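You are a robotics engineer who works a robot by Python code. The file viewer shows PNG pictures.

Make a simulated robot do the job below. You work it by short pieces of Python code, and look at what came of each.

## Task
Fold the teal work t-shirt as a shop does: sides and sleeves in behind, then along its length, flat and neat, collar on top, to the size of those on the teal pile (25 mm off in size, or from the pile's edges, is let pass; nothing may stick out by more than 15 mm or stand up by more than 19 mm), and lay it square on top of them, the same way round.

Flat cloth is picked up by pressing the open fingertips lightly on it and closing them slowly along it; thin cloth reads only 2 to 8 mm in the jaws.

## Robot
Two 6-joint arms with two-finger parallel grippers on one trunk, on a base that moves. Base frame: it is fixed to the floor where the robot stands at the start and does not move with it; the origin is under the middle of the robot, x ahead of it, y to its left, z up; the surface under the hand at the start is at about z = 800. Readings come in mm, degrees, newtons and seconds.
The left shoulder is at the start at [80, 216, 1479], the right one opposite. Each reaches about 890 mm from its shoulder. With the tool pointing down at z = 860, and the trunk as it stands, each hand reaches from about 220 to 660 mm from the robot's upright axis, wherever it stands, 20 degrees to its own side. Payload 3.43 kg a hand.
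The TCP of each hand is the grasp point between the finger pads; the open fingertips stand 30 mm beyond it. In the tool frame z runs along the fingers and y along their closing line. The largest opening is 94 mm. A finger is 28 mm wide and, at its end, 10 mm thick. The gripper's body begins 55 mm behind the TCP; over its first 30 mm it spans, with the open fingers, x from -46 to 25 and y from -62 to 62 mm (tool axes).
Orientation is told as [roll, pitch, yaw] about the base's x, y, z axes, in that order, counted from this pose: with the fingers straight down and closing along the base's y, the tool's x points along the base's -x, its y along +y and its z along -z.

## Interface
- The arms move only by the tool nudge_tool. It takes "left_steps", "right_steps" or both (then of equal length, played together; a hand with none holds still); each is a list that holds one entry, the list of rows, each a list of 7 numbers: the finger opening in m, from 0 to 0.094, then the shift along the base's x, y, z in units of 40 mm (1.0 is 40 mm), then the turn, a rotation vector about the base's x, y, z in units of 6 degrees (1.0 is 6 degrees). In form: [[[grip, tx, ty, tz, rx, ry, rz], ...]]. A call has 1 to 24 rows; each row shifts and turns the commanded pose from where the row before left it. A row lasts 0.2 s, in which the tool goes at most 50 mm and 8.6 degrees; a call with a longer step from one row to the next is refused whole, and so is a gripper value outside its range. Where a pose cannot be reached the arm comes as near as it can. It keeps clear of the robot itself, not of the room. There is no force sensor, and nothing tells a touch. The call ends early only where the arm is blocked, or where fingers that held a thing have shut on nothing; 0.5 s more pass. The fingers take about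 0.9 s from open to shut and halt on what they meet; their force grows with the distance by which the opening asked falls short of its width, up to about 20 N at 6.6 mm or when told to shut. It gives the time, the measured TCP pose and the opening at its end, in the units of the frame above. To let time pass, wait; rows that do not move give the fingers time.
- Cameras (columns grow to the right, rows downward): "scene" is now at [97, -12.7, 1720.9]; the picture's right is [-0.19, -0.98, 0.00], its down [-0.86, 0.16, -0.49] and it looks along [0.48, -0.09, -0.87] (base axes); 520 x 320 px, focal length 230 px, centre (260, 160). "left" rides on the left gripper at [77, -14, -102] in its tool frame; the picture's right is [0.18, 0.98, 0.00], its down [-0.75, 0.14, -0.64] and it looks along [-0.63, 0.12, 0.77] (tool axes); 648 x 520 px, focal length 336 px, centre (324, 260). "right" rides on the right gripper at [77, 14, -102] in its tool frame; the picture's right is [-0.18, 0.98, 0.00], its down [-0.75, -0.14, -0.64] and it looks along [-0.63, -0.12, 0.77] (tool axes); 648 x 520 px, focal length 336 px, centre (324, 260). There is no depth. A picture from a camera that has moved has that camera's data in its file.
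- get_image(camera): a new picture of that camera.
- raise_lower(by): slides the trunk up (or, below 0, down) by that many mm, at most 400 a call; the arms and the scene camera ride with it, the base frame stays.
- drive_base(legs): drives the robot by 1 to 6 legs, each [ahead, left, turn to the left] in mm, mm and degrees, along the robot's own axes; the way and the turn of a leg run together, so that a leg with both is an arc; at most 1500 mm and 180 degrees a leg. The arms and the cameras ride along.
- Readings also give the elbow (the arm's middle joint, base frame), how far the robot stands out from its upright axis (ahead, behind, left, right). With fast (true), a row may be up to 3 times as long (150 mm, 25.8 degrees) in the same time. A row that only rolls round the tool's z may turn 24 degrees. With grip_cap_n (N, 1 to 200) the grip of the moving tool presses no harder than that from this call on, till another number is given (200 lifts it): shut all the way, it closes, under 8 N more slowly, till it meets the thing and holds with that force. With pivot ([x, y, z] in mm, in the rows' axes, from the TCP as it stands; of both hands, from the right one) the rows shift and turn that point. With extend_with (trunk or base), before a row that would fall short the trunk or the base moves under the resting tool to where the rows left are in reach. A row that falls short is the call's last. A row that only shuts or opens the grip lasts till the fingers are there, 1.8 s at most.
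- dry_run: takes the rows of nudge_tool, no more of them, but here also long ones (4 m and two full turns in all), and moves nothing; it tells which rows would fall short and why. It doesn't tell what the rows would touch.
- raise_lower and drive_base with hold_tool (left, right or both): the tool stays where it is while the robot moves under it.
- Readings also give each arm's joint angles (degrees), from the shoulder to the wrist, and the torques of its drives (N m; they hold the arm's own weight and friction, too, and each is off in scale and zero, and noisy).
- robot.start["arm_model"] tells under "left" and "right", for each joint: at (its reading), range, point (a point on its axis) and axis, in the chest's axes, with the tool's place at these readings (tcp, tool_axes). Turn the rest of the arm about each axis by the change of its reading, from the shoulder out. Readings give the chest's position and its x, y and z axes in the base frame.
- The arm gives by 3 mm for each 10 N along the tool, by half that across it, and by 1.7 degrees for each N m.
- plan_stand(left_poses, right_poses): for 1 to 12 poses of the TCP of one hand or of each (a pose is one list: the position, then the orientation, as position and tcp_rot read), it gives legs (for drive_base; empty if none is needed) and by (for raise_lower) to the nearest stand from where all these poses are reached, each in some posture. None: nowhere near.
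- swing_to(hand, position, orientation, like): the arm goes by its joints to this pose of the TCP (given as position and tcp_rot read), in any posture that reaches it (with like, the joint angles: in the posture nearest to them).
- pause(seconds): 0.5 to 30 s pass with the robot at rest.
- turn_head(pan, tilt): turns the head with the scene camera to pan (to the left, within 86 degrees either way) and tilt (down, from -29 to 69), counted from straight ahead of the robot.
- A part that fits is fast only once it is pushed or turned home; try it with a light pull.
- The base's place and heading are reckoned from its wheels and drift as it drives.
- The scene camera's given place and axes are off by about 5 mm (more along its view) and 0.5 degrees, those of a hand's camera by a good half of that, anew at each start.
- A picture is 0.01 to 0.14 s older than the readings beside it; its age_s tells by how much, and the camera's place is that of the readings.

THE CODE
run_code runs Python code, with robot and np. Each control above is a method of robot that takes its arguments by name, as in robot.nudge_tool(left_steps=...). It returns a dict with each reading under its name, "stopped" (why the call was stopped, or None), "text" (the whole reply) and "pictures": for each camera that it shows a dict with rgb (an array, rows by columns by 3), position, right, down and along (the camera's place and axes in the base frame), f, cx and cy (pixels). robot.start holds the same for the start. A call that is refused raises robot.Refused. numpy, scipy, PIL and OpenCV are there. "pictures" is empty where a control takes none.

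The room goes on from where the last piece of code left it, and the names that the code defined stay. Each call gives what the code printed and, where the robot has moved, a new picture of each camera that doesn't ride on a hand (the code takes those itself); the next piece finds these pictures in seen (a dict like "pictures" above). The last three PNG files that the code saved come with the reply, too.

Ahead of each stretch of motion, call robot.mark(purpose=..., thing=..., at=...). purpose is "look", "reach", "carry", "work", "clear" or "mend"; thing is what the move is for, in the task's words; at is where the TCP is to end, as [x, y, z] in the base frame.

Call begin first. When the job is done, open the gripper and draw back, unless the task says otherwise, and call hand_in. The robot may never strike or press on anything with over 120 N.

Request:
begin()

```text
The code runs in /workdir/runs/start0.
time: 0.0
left_position: [567.2, 62.2, 1063.7]
left_tcp_rot: [0.0, 0.0, 0.0]
left_opening: 94.0
left_joint angles: [-17.5, 28.2, 0.0, 85.1, 0.0, -113.3, 17.5]
left_joint torques: [-0.84, 13.83, -1.18, 4.19, -0.1, -0.05, -0.04]
left_elbow: [275.0, 154.0, 1177.0]
right_position: [493.3, -370.8, 1011.8]
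right_tcp_rot: [0.0, 0.0, 0.0]
right_opening: 94.0
right_joint angles: [20.6, 15.2, 0.0, 95.5, 0.0, -110.7, -20.6]
right_joint torques: [0.5, 13.5, 0.51, 7.39, 0.06, -0.02, 0.03]
right_elbow: [203.0, -262.0, 1139.0]
trunk travel left (down, up): [-811.0, 29.0]
robot x, y, heading: [-1.6, 2.2, 0.0]
stands out: [620.0, 330.0, 300.0, 430.0]
chest position: [0.4, -0.1, 1478.9]
chest axes: [[1.0, 0.0, -0.0002], [0.0, 1.0, 0.0001], [0.0002, -0.0001, 1.0]]
head pan, tilt: [-10.7, 60.5]
at 0 s; pictures: scene
```

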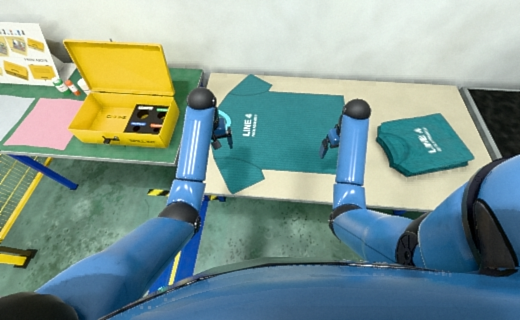

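```python
import numpy as np, cv2, json
from PIL import Image
print(robot.start.keys())
print(robot.start['arm_model'])
P={}
for c in ['scene','left','right']:
    r=robot.get_image(camera=c)
    p=r['pictures'][c]; P[c]=p
    print(c,{k:v for k,v in p.items() if k!='rgb'})
    im=Image.fromarray(p['rgb'])
    s=3 if c=='scene' else 2
    im.resize((im.width*s,im.height*s),Image.LANCZOS).save(f'{c}.png')
```

```text
dict_keys(['stopped', 'text', 'time', 'left_position', 'left_tcp_rot', 'left_opening', 'left_joint angles', 'left_joint torques', 'left_elbow', 'right_position', 'right_tcp_rot', 'right_opening', 'right_joint angles', 'right_joint torques', 'right_elbow', 'trunk travel left (down, up)', 'robot x, y, heading', 'stands out', 'chest position', 'chest axes', 'head pan, tilt', 'pictures', 'arm_model'])
{'left': {'at': [-17.48, 28.25, 0.0, 85.05, -0.01, -113.29, 17.49], 'range': [[-107.0, 107.0], [-66.0, 124.0], [0.0, 0.0], [2.0, 147.0], [-164.0, 164.0], [-115.0, 115.0], [-172.0, 172.0]], 'point': [[79.6, 215.7, 102.1], [79.6, 215.7, 0.2], [128.7, 200.3, -95.6], [274.4, 154.4, -301.5], [377.4, 122.0, -295.3], [566.6, 62.4, -209.8], [566.6, 62.4, -279.8]], 'axis': [[-0.0002, 0.0001, 1.0], [-0.3004, -0.9538, 0.0], [0.0, 0.0, 0.0], [-0.3004, -0.9538, 0.0], [-0.8759, 0.2759, -0.3958], [-0.3003, -0.9538, -0.0001], [-0.0004, 0.0, 1.0]], 'slides': [False, False, False, False, False, False, False], 'tcp': [566.6, 62.4, -414.8], 'tool_axes': [[-1.0, -0.0001, -0.0004], [-0.0001, 1.0, 0.0], [0.0004, 0.0, -1.0]]}, 'right': {'at': [20.57, 15.24, 0.0, 95.54, 0.01, -110.74, -20.59], 'range': [[-107.0, 107.0], [-66.0, 124.0], [0.0, 0.0], [2.0, 147.0], [-164.0, 164.0], [-115.0, 115.0], [-172.0, 172.0]], 'point': [[79.6, -215.5, 102.1], [79.6, -215.5, 0.2], [106.4, -225.6, -104.7],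 [202.3, -261.6, -339.7], [303.6, -299.6, -338.2], [492.6, -370.5, -261.6], [492.7, -370.5, -331.6]], 'axis': [[0.0002, -0.0001, -1.0], [-0.3514, -0.9362, 0.0], [0.0, 0.0, 0.0], [-0.3514, -0.9362, 0.0], [0.8753, -0.3285, 0.3549], [-0.3513, -0.9363, -0.0002], [0.001, -0.0001, -1.0]], 'slides': [False, False, False, False, False, False, False], 'tcp': [492.8, -370.5, -466.6], 'tool_axes': [[-1.0, -0.0005, -0.001], [-0.0005, 1.0, -0.0001], [0.001, -0.0001, -1.0]]}}
scene {'position': array([  97. ,  -12.7, 1720.9]), 'right': array([-0.1852, -0.9827,  0.    ]), 'down': array([-0.8558,  0.1613, -0.4915]), 'along': array([ 0.483 , -0.091 , -0.8709]), 'f': 230.3, 'cx': 260.0, 'cy': 160.0, 'age_s': 0.03}
left {'position': array([ 490. ,   47.3, 1165.5]), 'right': array([-1.849e-01,  9.828e-01, -4.000e-04]), 'down': array([0.7532, 0.142 , 0.6423]), 'along': array([ 0.6313,  0.1186, -0.7664]), 'f': 336.2, 'cx': 324.0, 'cy': 260.0, 'age_s': 0.038}
right {'position': array([ 415.8, -356.6, 1113.9]), 'right': array([ 1.830e-01,  9.831e-01, -3.000e-04]), 'down': array([ 0.753 , -0.1399,  0.643 ]), 'along': array([ 0.632 , -0.1178, -0.7659]), 'f': 336.2, 'cx': 324.0, 'cy': 260.0, 'age_s': 0.038}
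at 0 s; pictures: scene.png, left.png, right.png
```

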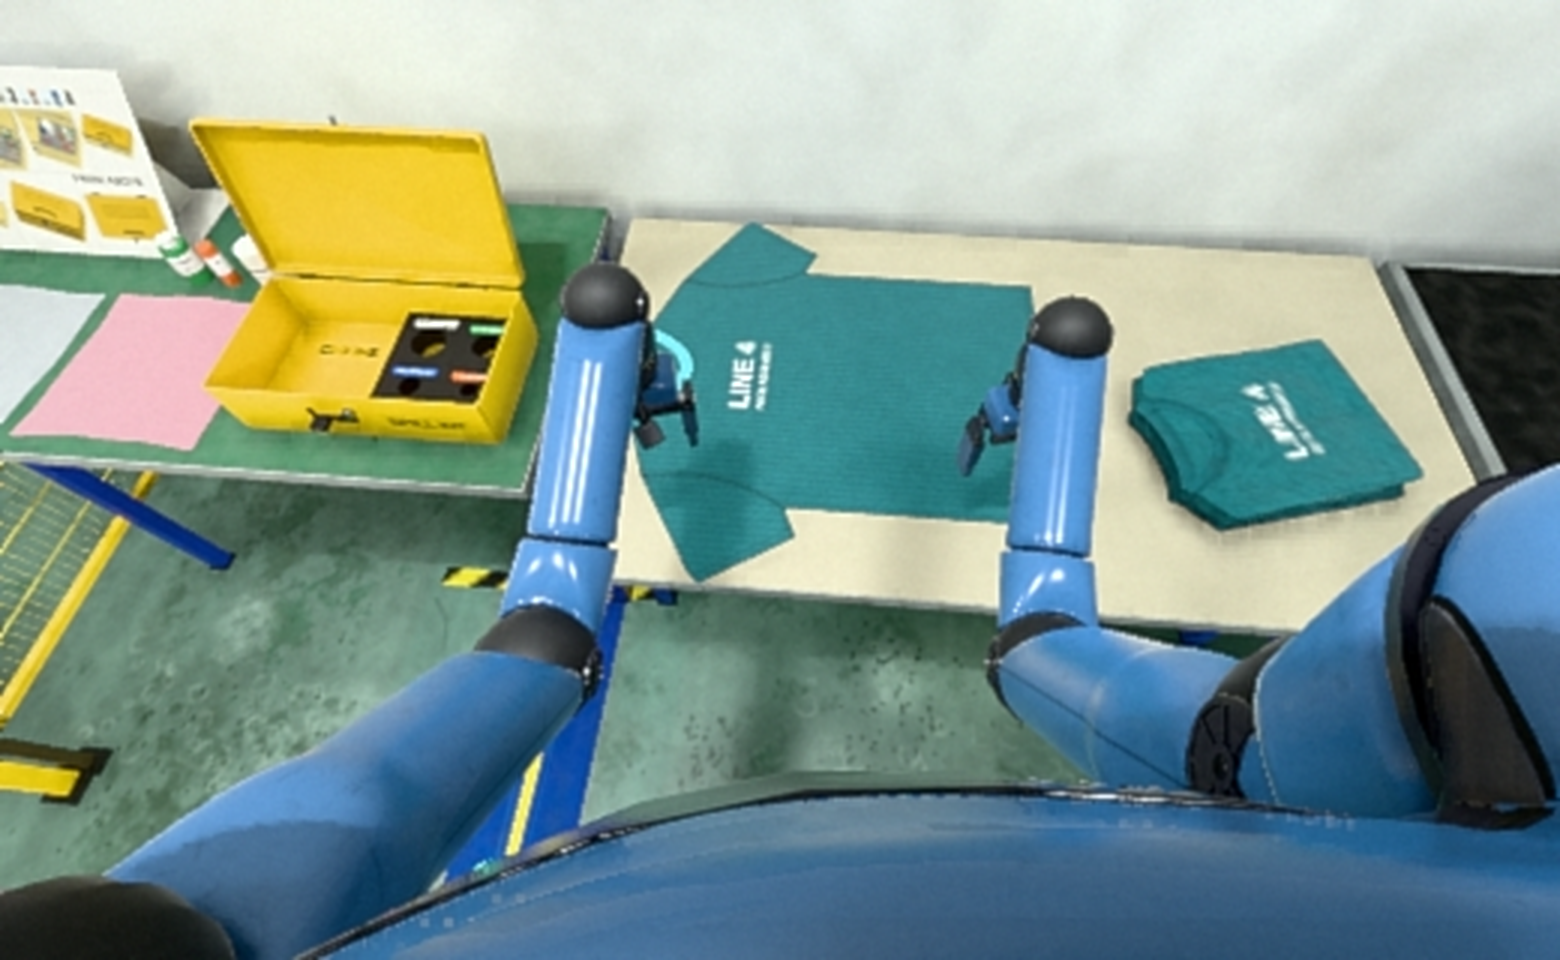

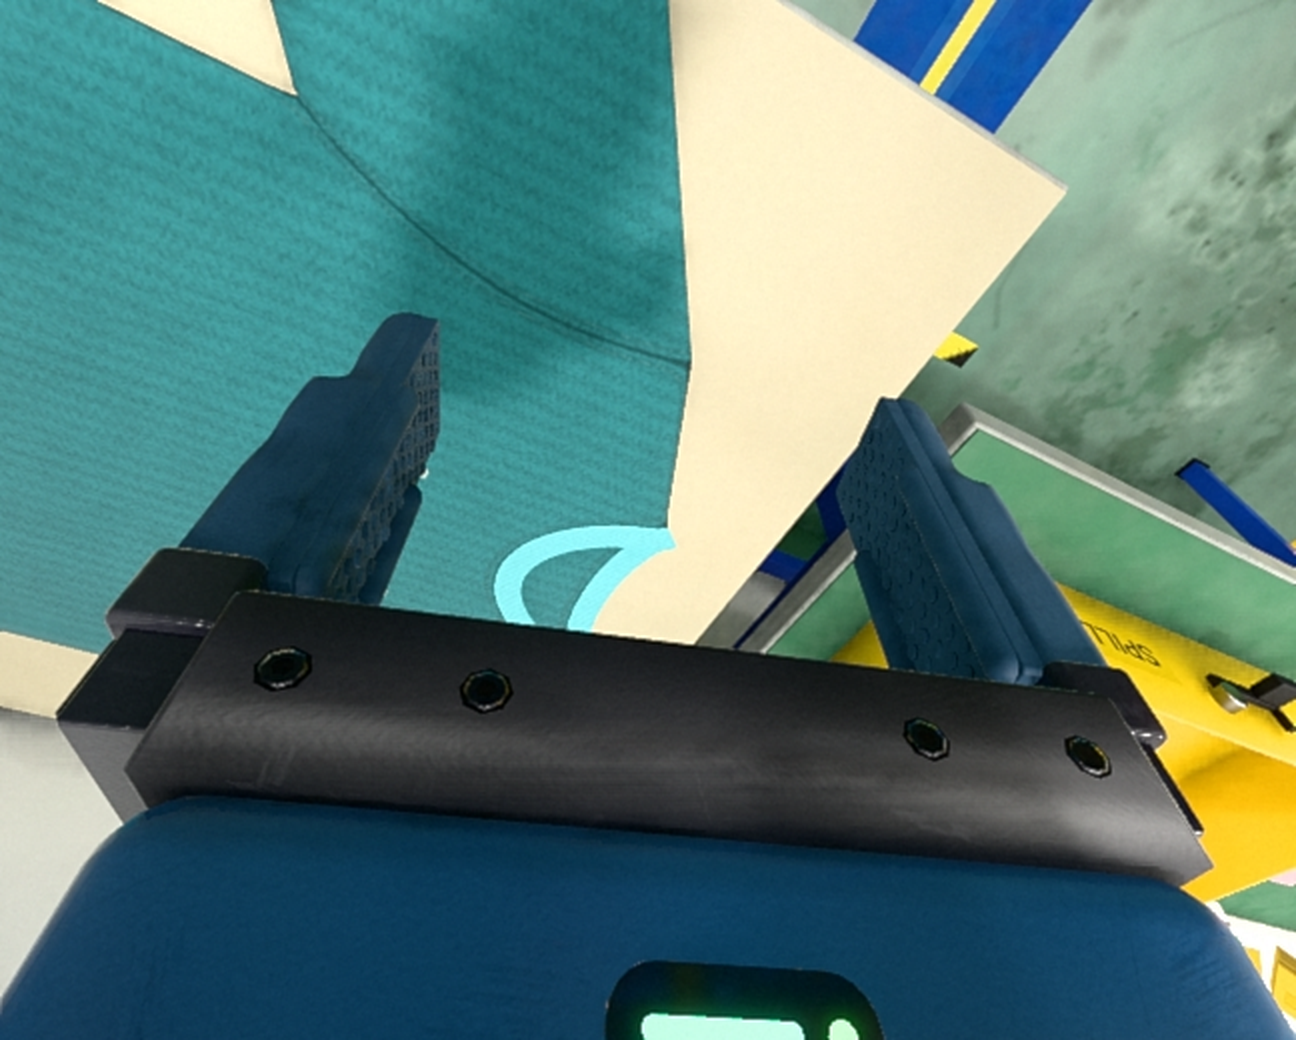

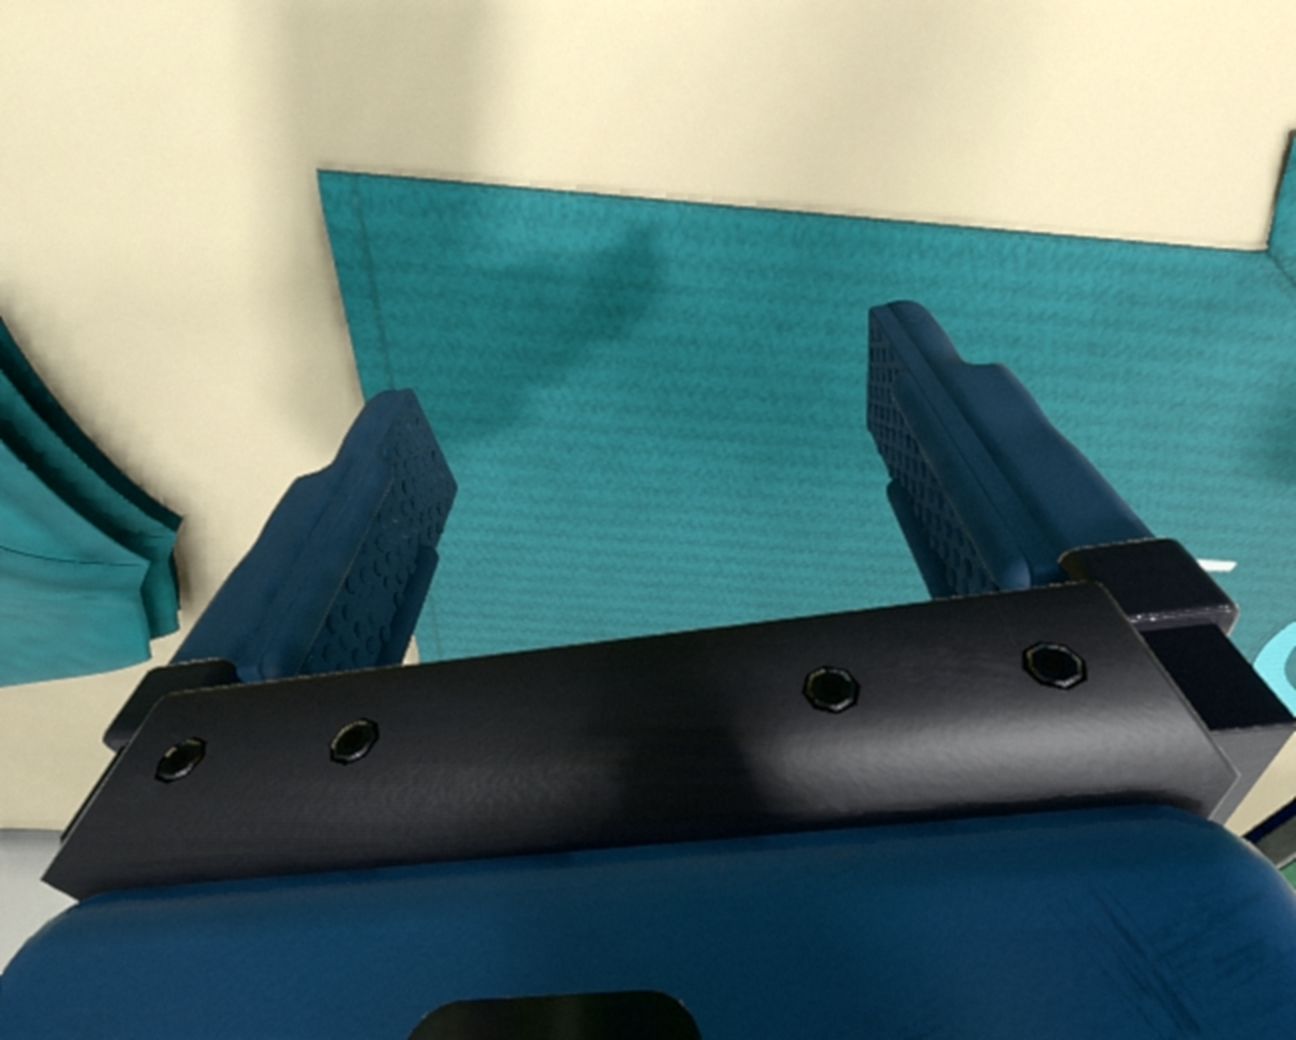

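```python
def ray(p,u,v):
    d=np.array(p['along'])+np.array(p['right'])*(u-p['cx'])/p['f']+np.array(p['down'])*(v-p['cy'])/p['f']
    return d/np.linalg.norm(d)
def hit(p,u,v,z=800):
    d=ray(p,u,v); o=np.array(p['position']); return o+d*(z-o[2])/d[2]
def proj(p,X):
    X=np.asarray(X,float)-np.array(p['position'])
    z=X@np.array(p['along'])
    return np.stack([p['cx']+p['f']*(X@np.array(p['right']))/z,p['cy']+p['f']*(X@np.array(p['down']))/z],-1),z
def tri(obs):
    A=np.zeros((3,3));b=np.zeros(3)
    for p,u,v in obs:
        d=ray(p,u,v);M=np.eye(3)-np.outer(d,d);A+=M;b+=M@np.array(p['position'])
    X=np.linalg.solve(A,b)
    return X,[np.round(proj(p,X)[0]-[u,v],1) for p,u,v in obs]
def ortho(p,x0=250,x1=1100,y0=-1000,y1=350,z=800,s=1.0,name=None,grid=50,off=0.5):
    xs=np.arange(x1,x0,-1/s);ys=np.arange(y1,y0,-1/s)
    Y,X=np.meshgrid(ys,xs)
    uv,dz=proj(p,np.stack([X,Y,np.full_like(X,z)],-1))
    uv[dz<=0]=-100
    uv=uv-off
    im=cv2.remap(p['rgb'],uv[...,0].astype(np.float32),uv[...,1].astype(np.float32),cv2.INTER_CUBIC)
    im=im.copy()
    if grid:
        ov=im.copy()
        for x in range(int(np.ceil(x0/grid)*grid),x1,grid):
            r=int((x1-x)*s);cv2.line(ov,(0,r),(im.shape[1],r),(255,0,0) if x%100==0 else (255,160,160),1)
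        for y in range(int(np.ceil(y0/grid)*grid),y1,grid):
            c=int((y1-y)*s);cv2.line(ov,(c,0),(c,im.shape[0]),(255,0,0) if y%100==0 else (255,160,160),1)
        im=cv2.addWeighted(ov,0.35,im,0.65,0)
        for x in range(int(np.ceil(x0/grid)*grid),x1,grid):
            r=int((x1-x)*s);cv2.putText(im,str(x),(2,r-2),0,0.45,(255,0,0),1)
        for y in range(int(np.ceil(y0/grid)*grid),y1,grid):
            if (y%100==0 or s>=1.5):
                c=int((y1-y)*s);cv2.putText(im,str(y),(c+2,12),0,0.45,(255,0,0),1)
    if name: Image.fromarray(im).save(name)
    return im
P0=dict(P)
ortho(P['scene'],name='o1.png',s=1.1)
ortho(P['left'],name='o2.png',s=1.1)
ortho(P['right'],name='o3.png',s=1.1)
```

```text
at 0 s; pictures: o1.png, o2.png, o3.png
```

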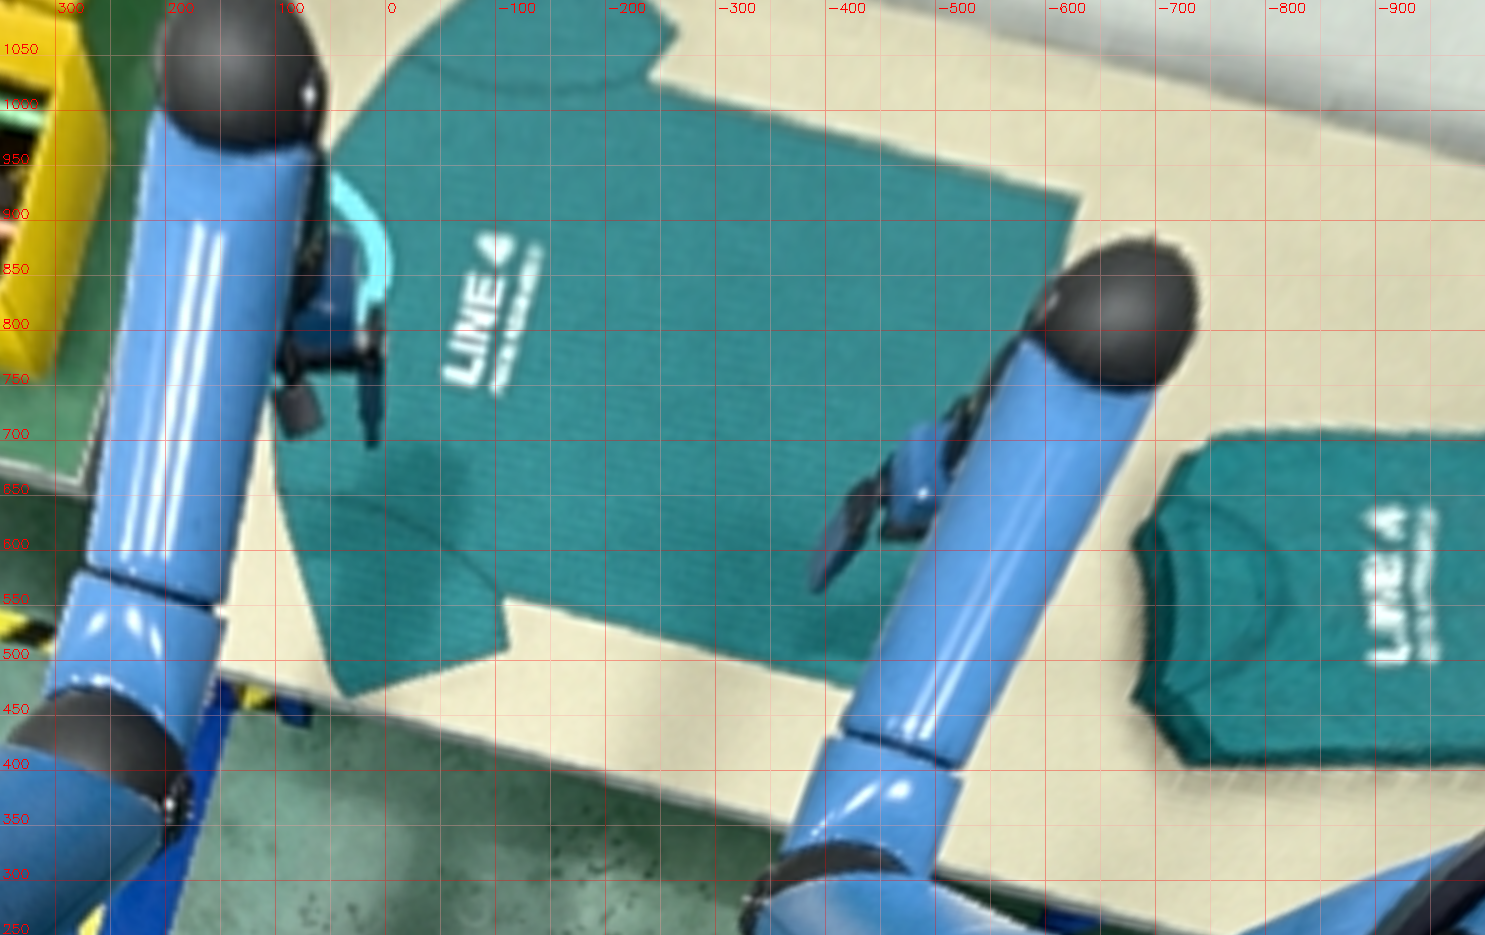

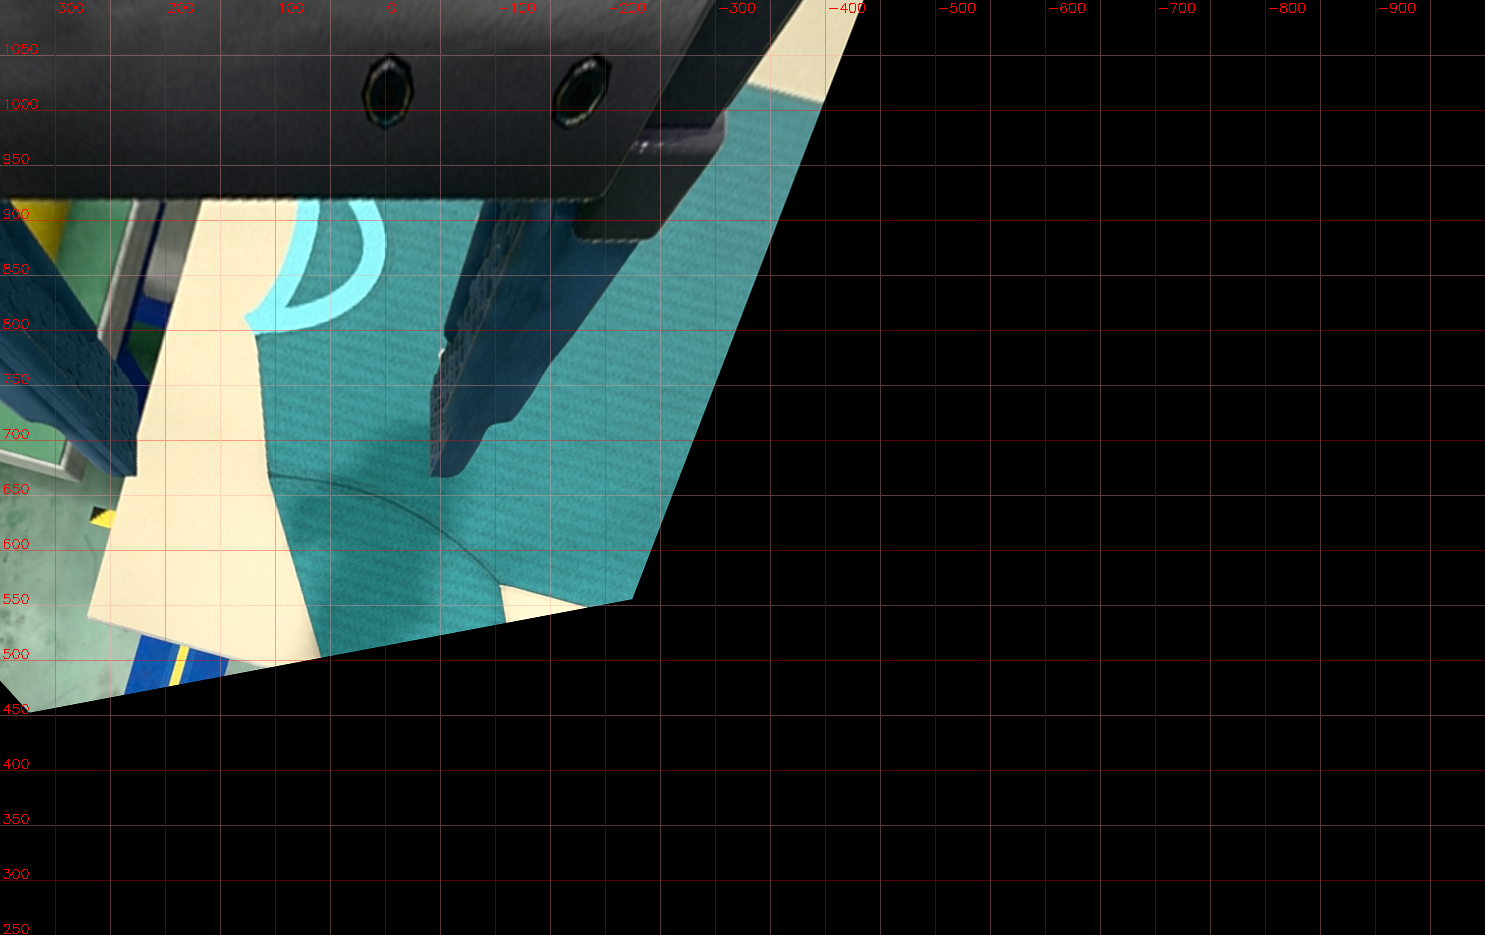

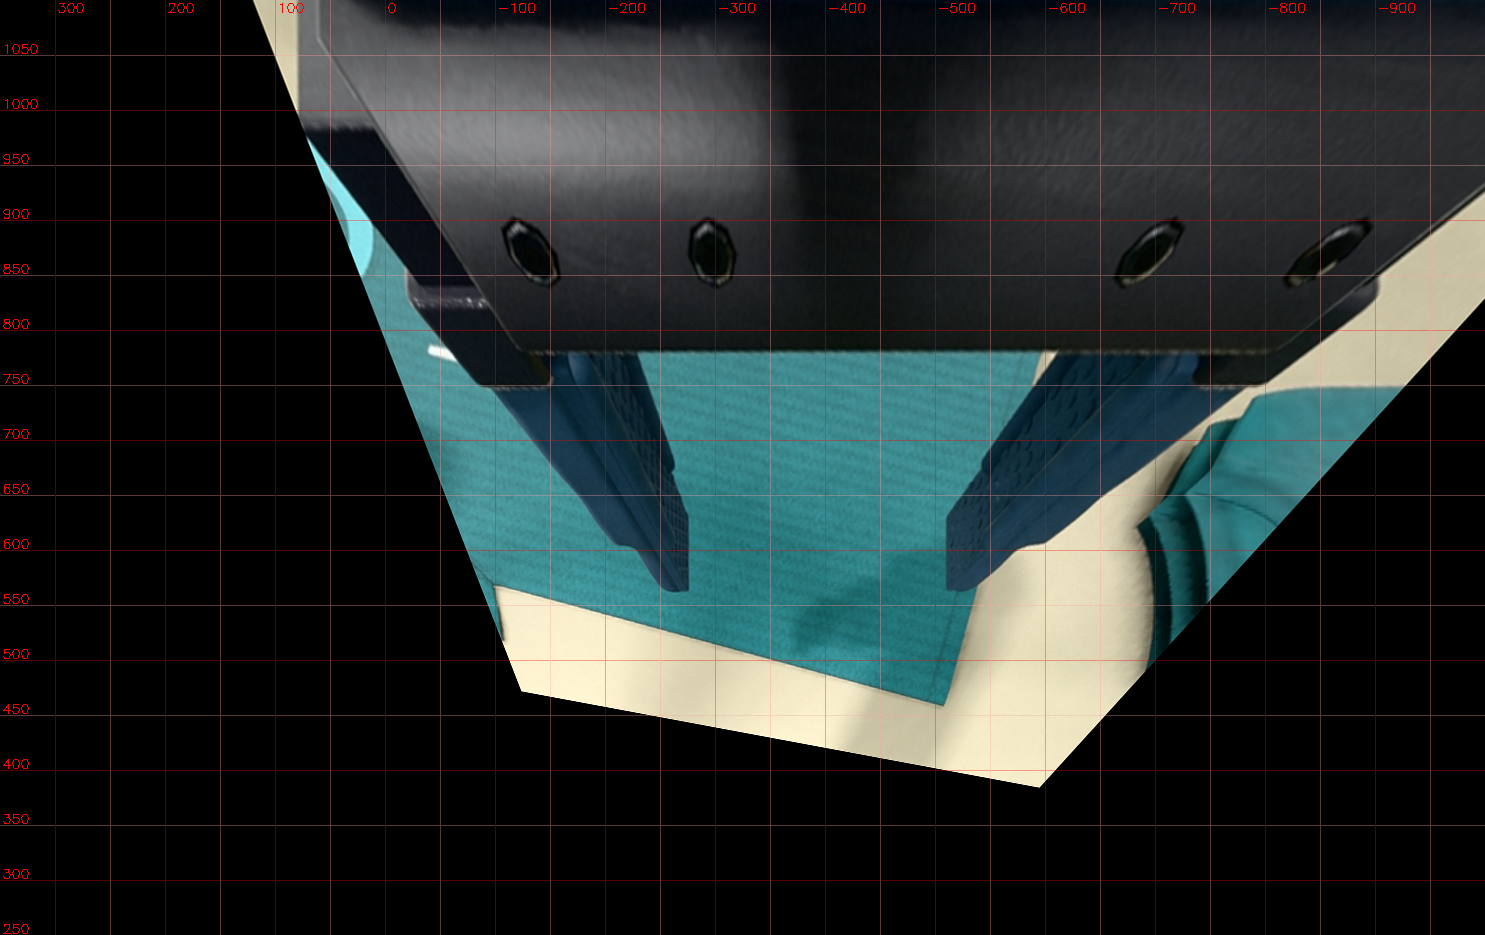

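```python
print(tri([(P['left'],297.5/2,95.5/2),(P['right'],1268/2,249/2)]))
print(tri([(P['left'],297.5/2,95.5/2),(P['right'],1268/2,249/2),(P['scene'],787/3,507/3)]))
a=hit(P['right'],318/2,170/2,802);b=hit(P['right'],1268/2,249/2,802);print(a,b,np.degrees(np.arctan2(-(b-a)[0],(b-a)[1])))
a=hit(P['left'],780/2,0,800);b=hit(P['left'],1066/2,188/2,800);print(a,b,np.degrees(np.arctan2(-(b-a)[0],(b-a)[1])))
def orthoT(p,ang,x0,x1,y0,y1,z=800,s=1.0,name=None,grid=50,org=(0,0)):
    c,sn=np.cos(np.radians(ang)),np.sin(np.radians(ang));R=np.array([[c,-sn,0],[sn,c,0],[0,0,1]])
    q=dict(p)
    q['position']=R.T@(np.array(p['position'])-np.array([org[0],org[1],0]))
    for k in ['right','down','along']: q[k]=R.T@np.array(p[k])
    return ortho(q,x0,x1,y0,y1,z,s,name,grid)
orthoT(P['scene'],-14.7,350,1300,-1150,500,z=800,s=0.95,name='o1.png')
im=Image.fromarray(P['scene']['rgb']).crop((360,95,500,195)).resize((1400,1000),Image.BICUBIC);im.save('o2.png')
```

```text
(array([ 566.86932135, -101.4167436 ,  804.3184512 ]), [array([ 0.2, -1. ]), array([-0.4,  1. ])])
(array([ 564.06989781, -105.14478913,  803.79886768]), [array([-4.3, -5.6]), array([-4.1, -1.5]), array([-1.4, -0.9])])
[ 458.3805443  -506.09891484  802.        ] [567.06252994 -99.53299623 802.        ] -14.966199638119033
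[493.62124534 105.66642003 800.        ] [538.71850345 269.69464737 800.        ] -15.372839933051718
at 0 s; pictures: o1.png, o2.png
```

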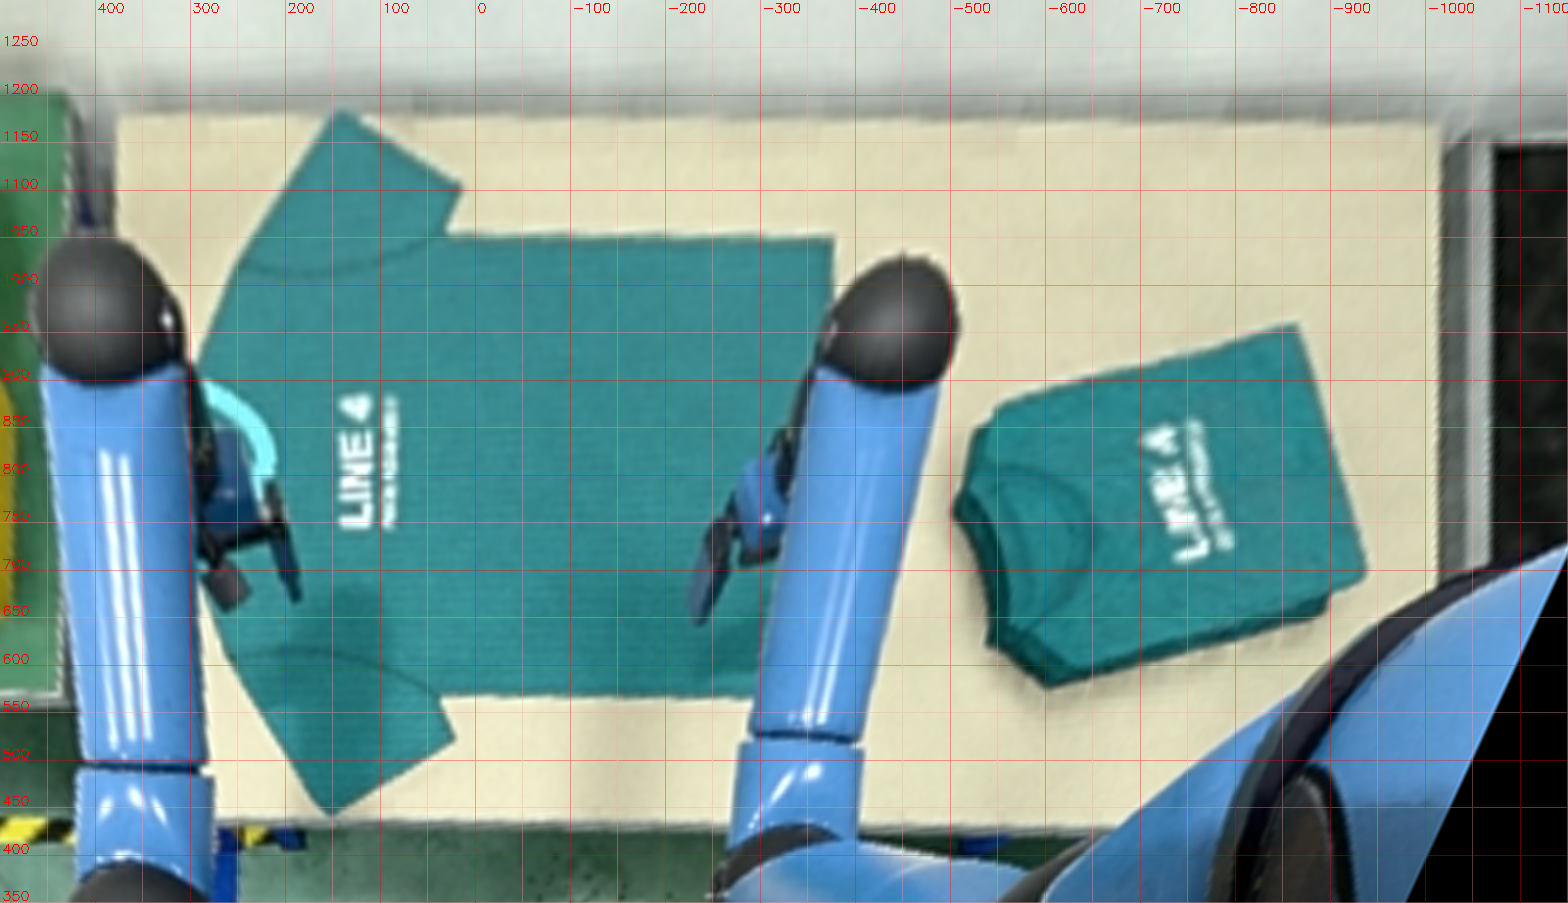

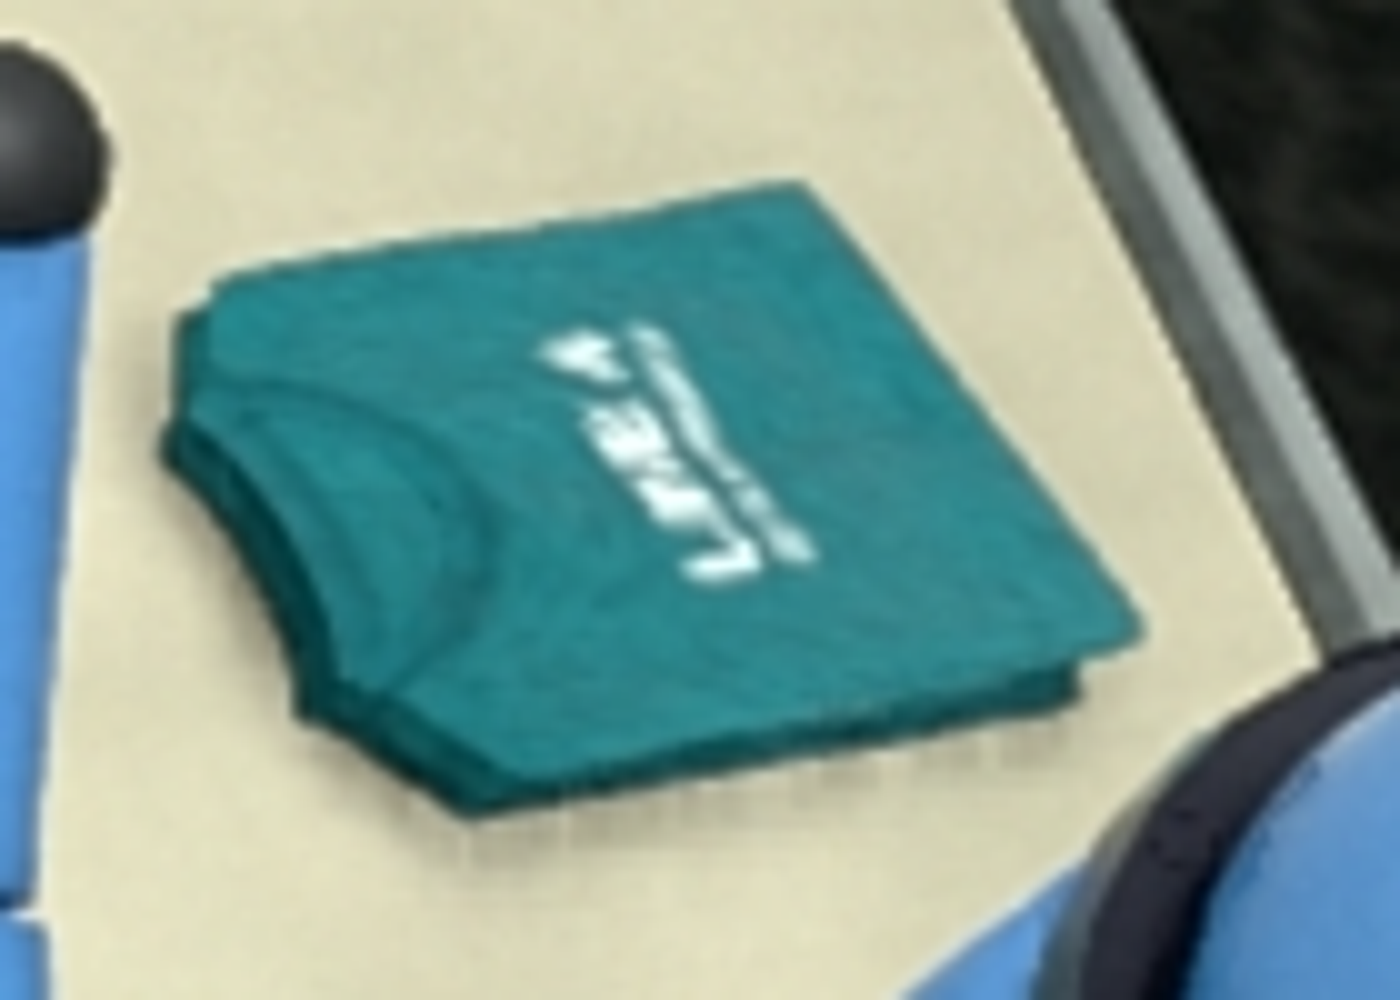

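```python
def snap(c,n=1):
    ps=[robot.get_image(camera=c)['pictures'][c] for i in range(n)]
    p=dict(ps[-1]);p['rgb']=np.mean([q['rgb'] for q in ps],0).round().astype(np.uint8);return p
def crop(p,box,s,name,step=10):
    im=np.array(Image.fromarray(p['rgb']).crop(box).resize(((box[2]-box[0])*s,(box[3]-box[1])*s),Image.BICUBIC))
    for u in range(int(np.ceil(box[0]/step))*step,box[2],step):
        c=(u-box[0])*s;cv2.line(im,(c,0),(c,8),(255,0,0),1);cv2.putText(im,str(u),(c+2,20),0,0.4,(255,0,0),1)
    for v in range(int(np.ceil(box[1]/step))*step,box[3],step):
        r=(v-box[1])*s;cv2.line(im,(0,r),(8,r),(255,0,0),1);cv2.putText(im,str(v),(10,r+4),0,0.4,(255,0,0),1)
    Image.fromarray(im).save(name)
S0=snap('scene',4);R0=snap('right',2);L0=snap('left',2)
crop(S0,(365,100,485,190),12,'a.png')
crop(R0,(0,140,130,360),6,'b.png')
crop(S0,(100,180,420,320),5,'c.png',20)
for uv in [(150,290),(200,272),(260,260),(320,258),(380,262)]:
    print(uv,hit(S0,*uv,0).round(),hit(S0,*uv,300).round())
```

```text
(150, 290) [229. 691.   0.] [206. 568. 300.]
(200, 272) [275. 365.   0.] [244. 299. 300.]
(260, 260) [274. -46.   0.] [243. -40. 300.]
(320, 258) [ 209. -456.    0.] [ 190. -379.  300.]
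(380, 262) [ 109. -853.    0.] [ 107. -707.  300.]
at 0 s; pictures: a.png, b.png, c.png
```

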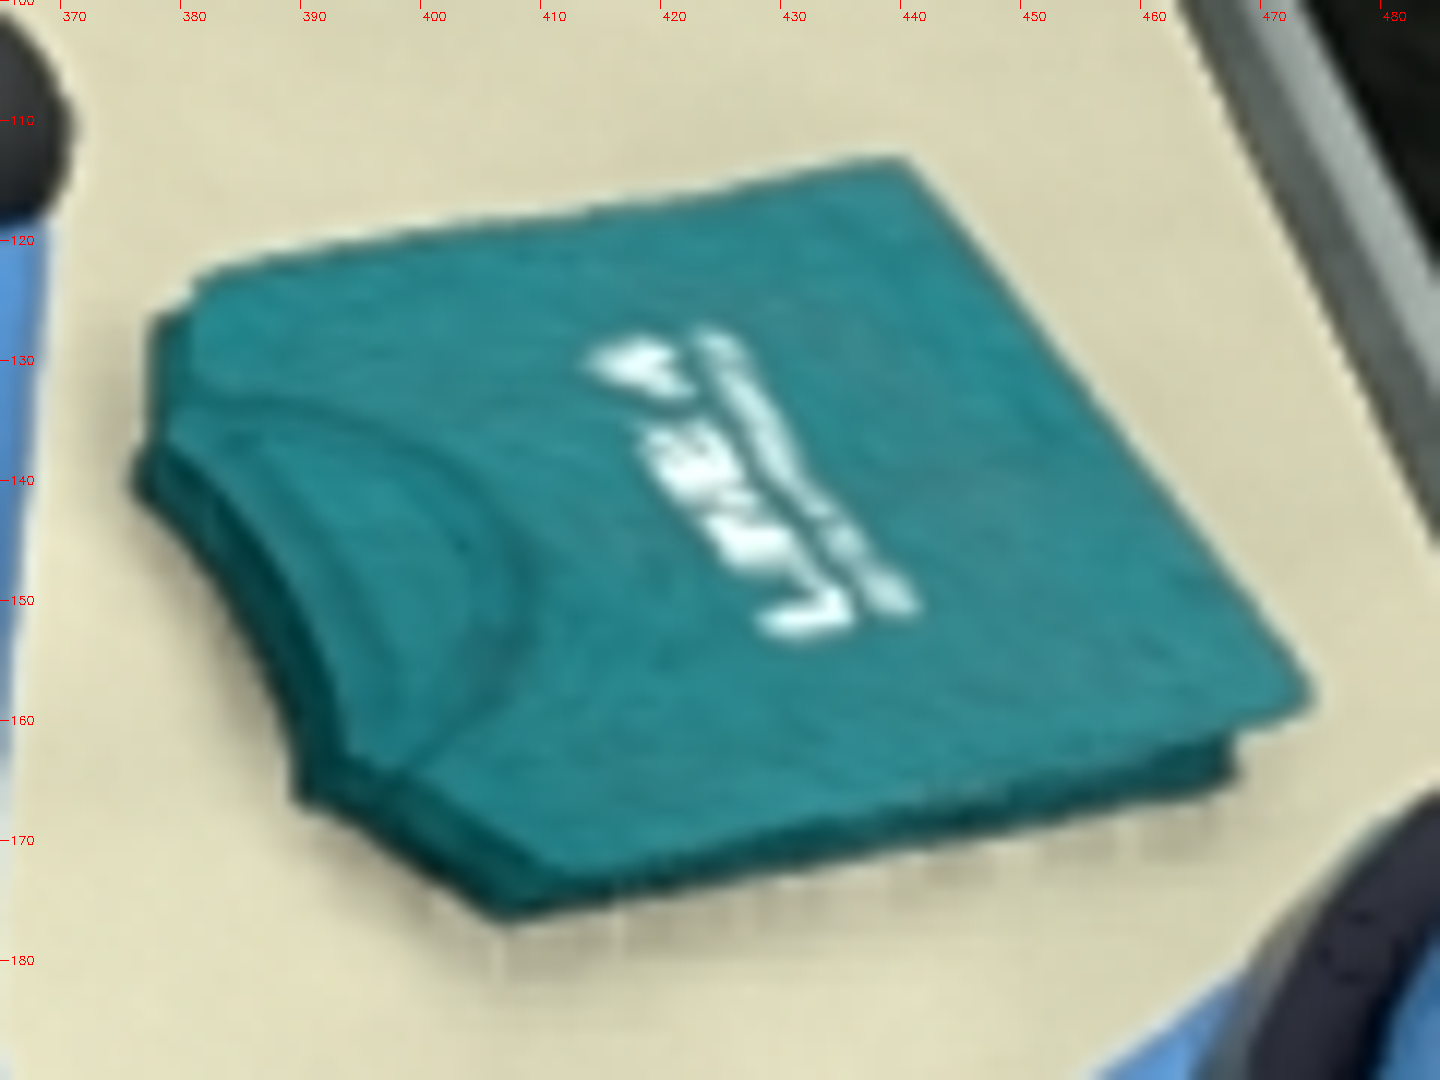

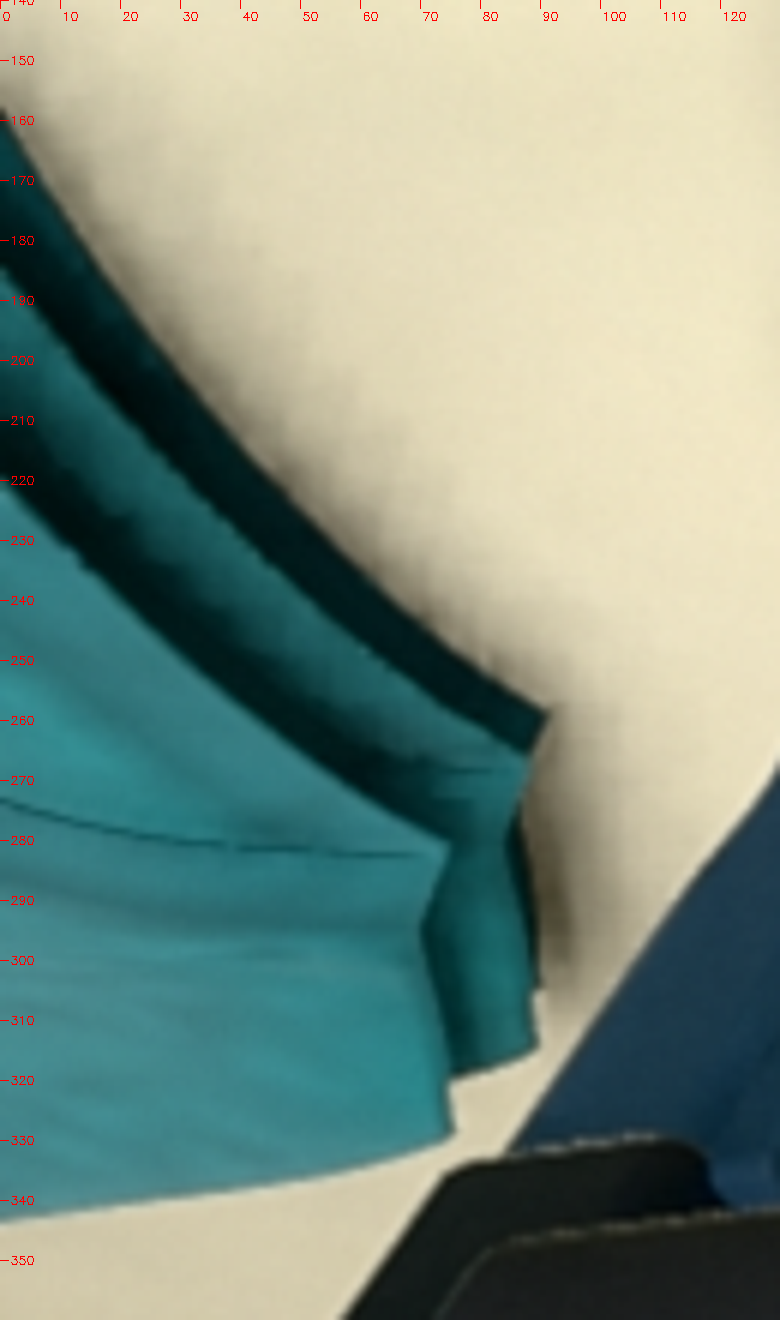

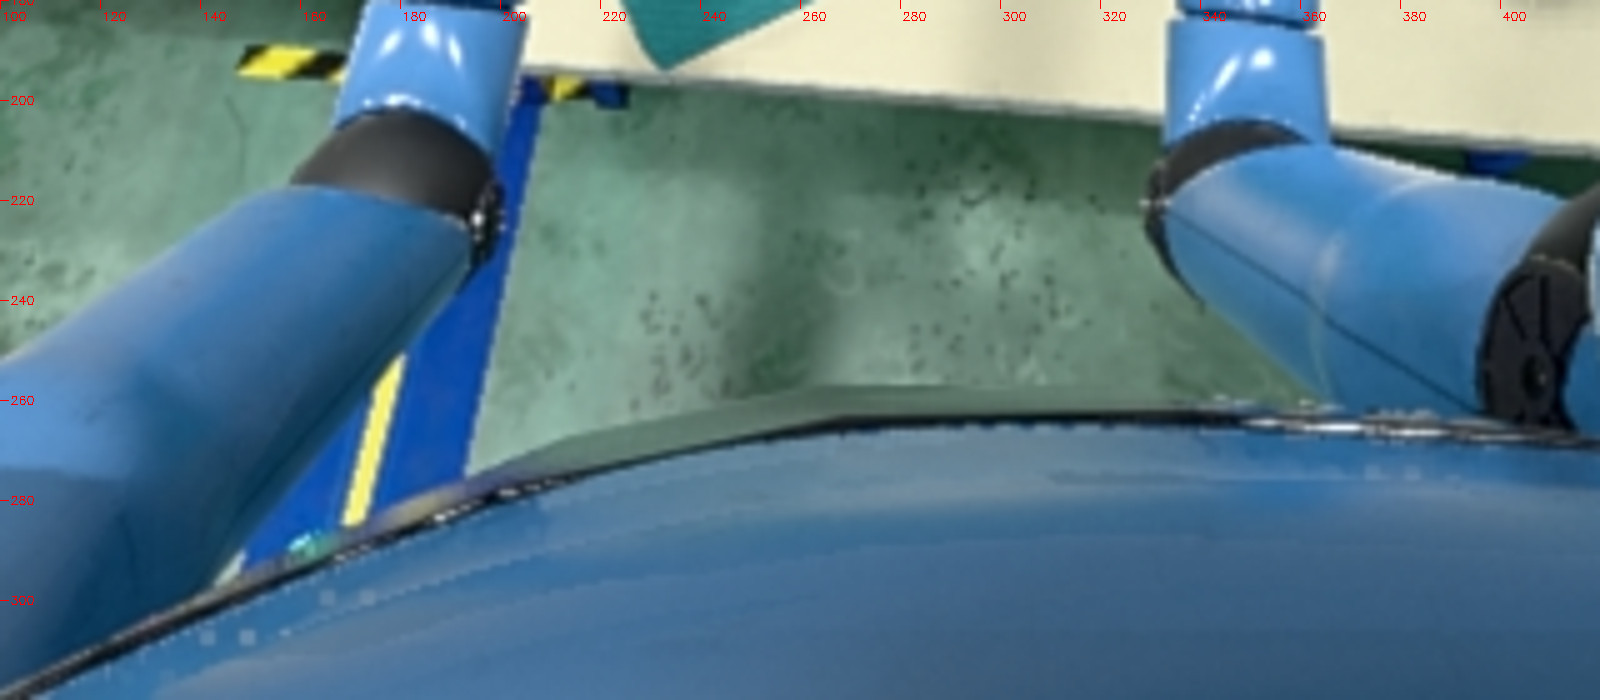

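```python
from scipy.spatial.transform import Rotation as Rot, Slerp
from scipy.optimize import least_squares
np.set_printoptions(suppress=True,precision=1,linewidth=160)
print('collar top',tri([(R0,75,281),(S0,379.3,136.8)]))
print('collar bottom',tri([(R0,91.5,258.5),(S0,375.7,140.5)]))
print('sh top',tri([(R0,75.5,329),(S0,381.3,123.3)]))
for z in (830,840):
    pts={k:hit(S0,*uv,z) for k,uv in dict(shF=(381.5,123),foldF=(440.3,112.8),foldN=(474.8,158.5),shN=(411.5,173),colN=(393.5,163.3),colF=(379.3,136.8)).items()}
    print(z,pts)
print('feet',hit(S0,222,201,0),hit(S0,400,214,0))
RT0=np.diag([-1.,1,-1])
AM=robot.start['arm_model']
def fk(side,q,full=False):
    m=AM[side];R=np.eye(3);t=np.zeros(3);pts=[]
    for i in range(7):
        pts.append(R@np.array(m['point'][i])+t)
        a=np.array(m['axis'][i])
        if np.linalg.norm(a)<.5: continue
        Ri=Rot.from_rotvec(a/np.linalg.norm(a)*np.radians(q[i]-m['at'][i])).as_matrix();p=np.array(m['point'][i])
        t=R@(p-Ri@p)+t;R=R@Ri
    pos=R@np.array(m['tcp'])+t;Rt=R@np.array(m['tool_axes']).T
    return (pos,Rt,pts) if full else (pos,Rt)
def ik(side,pos,R,q0=None):
    m=AM[side];idx=[0,1,3,4,5,6]
    q0=np.array(m['at'] if q0 is None else q0,float)
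    lo=np.array([m['range'][i][0] for i in idx]);hi=np.array([m['range'][i][1] for i in idx])
    def f(x):
        q=np.zeros(7);q[idx]=x;p,Rt=fk(side,q)
        return np.r_[p-pos,200*Rot.from_matrix(Rt@R.T).as_rotvec()]
    s=least_squares(f,np.clip(q0[idx],lo+.01,hi-.01),bounds=(lo,hi),xtol=1e-6,ftol=1e-6)
    q=np.zeros(7);q[idx]=s.x
    return q,np.linalg.norm(s.fun)
def Rz(a): return Rot.from_euler('z',a,degrees=True).as_matrix()
def Ry(a): return Rot.from_euler('y',a,degrees=True).as_matrix()
def Rx(a): return Rot.from_euler('x',a,degrees=True).as_matrix()
def chk(side,pos,R,base,cz,q0=None):
    B=Rz(base[2]);p=B.T@(np.array(pos,float)-np.array([base[0],base[1],cz]))
    q,e=ik(side,p,B.T@R,q0);pts=fk(side,q,True)[2]
    return q,e,pts[3],pts[5]
# table frame checks; tilt>0: fingers point away from the robot
for name,base,cz,wps in [('s1',(80,-45,0),1380,[(675,830,0),(700,1060,15),(600,960,25),(480,830,35)]),
                         ('s1',(100,-45,0),1400,[(675,830,0),(700,1060,15),(600,960,25),(480,830,35)]),
                         ('s2',(225,-45,0),1400,[(750,830,0),(570,1050,20),(660,940,0),(750,830,-25)]),
                         ('s2',(240,-45,0),1420,[(750,830,0),(570,1050,20),(660,940,0),(750,830,-25)])]:
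    print(name,base,cz)
    for X,z,t in wps:
        q,e,el,w=chk('left',(X,255,z),Ry(-t)@Rz(-90)@RT0,base,cz)
        print((X,z,t),q,round(e,1),'elbow',el,'wrist',w)
```

```text
collar top (array([ 601.5, -659.9,  856.9]), [array([-4.7, -4.7]), array([-0.9, -1.1])])
collar bottom (array([ 606. , -665.5,  815.9]), [array([-2.3, -3. ]), array([-0.4, -0.7])])
sh top (array([ 658.4, -688.7,  874. ]), [array([-3.5, -2.1]), array([-0.7, -0.6])])
830 {'shF': array([ 685.1, -727.5,  830. ]), 'foldF': array([  690.9, -1046.2,   830. ]), 'foldN': array([  421.3, -1048.3,   830. ]), 'shN': array([ 407.2, -734.8,  830. ]), 'colN': array([ 465.7, -680.8,  830. ]), 'colF': array([ 610.3, -681.2,  830. ])}
840 {'shF': array([ 678.5, -719.4,  840. ]), 'foldF': array([  684.2, -1034.6,   840. ]), 'foldN': array([  417.6, -1036.7,   840. ]), 'shN': array([ 403.7, -726.7,  840. ]), 'colN': array([ 461.6, -673.3,  840. ]), 'colF': array([ 604.6, -673.7,  840. ])}
feet [745.6 166.6   0. ] [  393.2 -1148.      0. ]
s1 (80, -45, 0) 1380
(675, 830, 0) [  9.3  28.5   0.   60.1  -0.  -88.7 -99.3] 0.0 elbow [ 282.5  248.9 -300.6] wrist [ 595.  300. -345.]
(700, 1060, 15) [   9.8   31.7    0.    96.4    2.7 -113.3  -98.4] 0.0 elbow [ 298.2  253.5 -288.8] wrist [ 567.  300. -122.]
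(600, 960, 25) [  13.4    5.     0.   114.3    5.6  -94.9 -101.7] 0.0 elbow [ 146.4  231.6 -357.6] wrist [ 433.4  300.  -234.2]
(480, 830, 35) [  22.6  -21.5    0.   112.5   14.9  -59.  -116.6] 0.0 elbow [ -11.4  177.9 -350.5] wrist [ 282.4  300.  -382.1]
s1 (100, -45, 0) 1400
(675, 830, 0) [  9.7  25.1   0.   62.1  -0.  -87.2 -99.6] 0.0 elbow [ 264.1  247.1 -312.4] wrist [ 575.  300. -365.]
(700, 1060, 15) [  10.2   27.4    0.    99.8    2.8 -112.4  -98.8] 0.0 elbow [ 276.   251.1 -304.6] wrist [ 547.  300. -142.]
(600, 960, 25) [  14.2    0.9    0.   115.3    5.9  -91.9 -102.7] 0.0 elbow [ 121.3  226.2 -361.6] wrist [ 413.4  300.  -254.2]
(480, 830, 35) [  24.7  -24.     0.   110.5   17.   -55.3 -120.5] 0.0 elbow [ -23.5  168.2 -346. ] wrist [ 262.4  300.  -402.1]
s2 (225, -45, 0) 1400
(750, 830, 0) [  10.7   15.9    0.    76.    -0.   -91.9 -100.7] 0.0 elbow [ 211.9  240.7 -338.3] wrist [ 525.  300. -365.]
(570, 1050, 20) [  23.4  -12.2    0.   147.     8.8 -115.  -108.2] 7.0 elbow [  42.8  199.7 -361.9] wrist [ 273.4  299.6 -164.2]
(660, 940, 0) [  13.3    3.8    0.   111.6   -0.  -115.  -103.3] 1.8 elbow [ 139.1  229.8 -358.9] wrist [ 433.7  299.7 -256. ]
(750, 830, -25) [   9.    34.9    0.    41.9   -3.9 -101.5  -98.9] 0.0 elbow [ 314.6  252.9 -275.7] wrist [ 611.7  300.  -384.2]
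s2 (240, -45, 0) 1420
(750, 830, 0) [  11.1   13.7    0.    75.5   -0.   -89.1 -101.1] 0.0 elbow [ 198.9  239.1 -343.2] wrist [ 510.  300. -385.]
(570, 1050, 20) [  25.1  -15.9    0.   147.     9.1 -112.7 -110.2] 0.8 elbow [  21.7  188.6 -358.5] wrist [ 260.6  300.4 -177.7]
(660, 940, 0) [  13.9    0.9    0.   111.4   -0.  -112.4 -103.9] 0.0 elbow [ 121.2  226.  -361.6] wrist [ 420.  300. -275.]
(750, 830, -25) [  9.3  32.8   0.   41.9  -4.  -99.3 -99. ] 0.0 elbow [ 304.   252.3 -284.4] wrist [ 596.7  300.  -404.2]
at 0 s; pictures: none, as the robot has not moved
```

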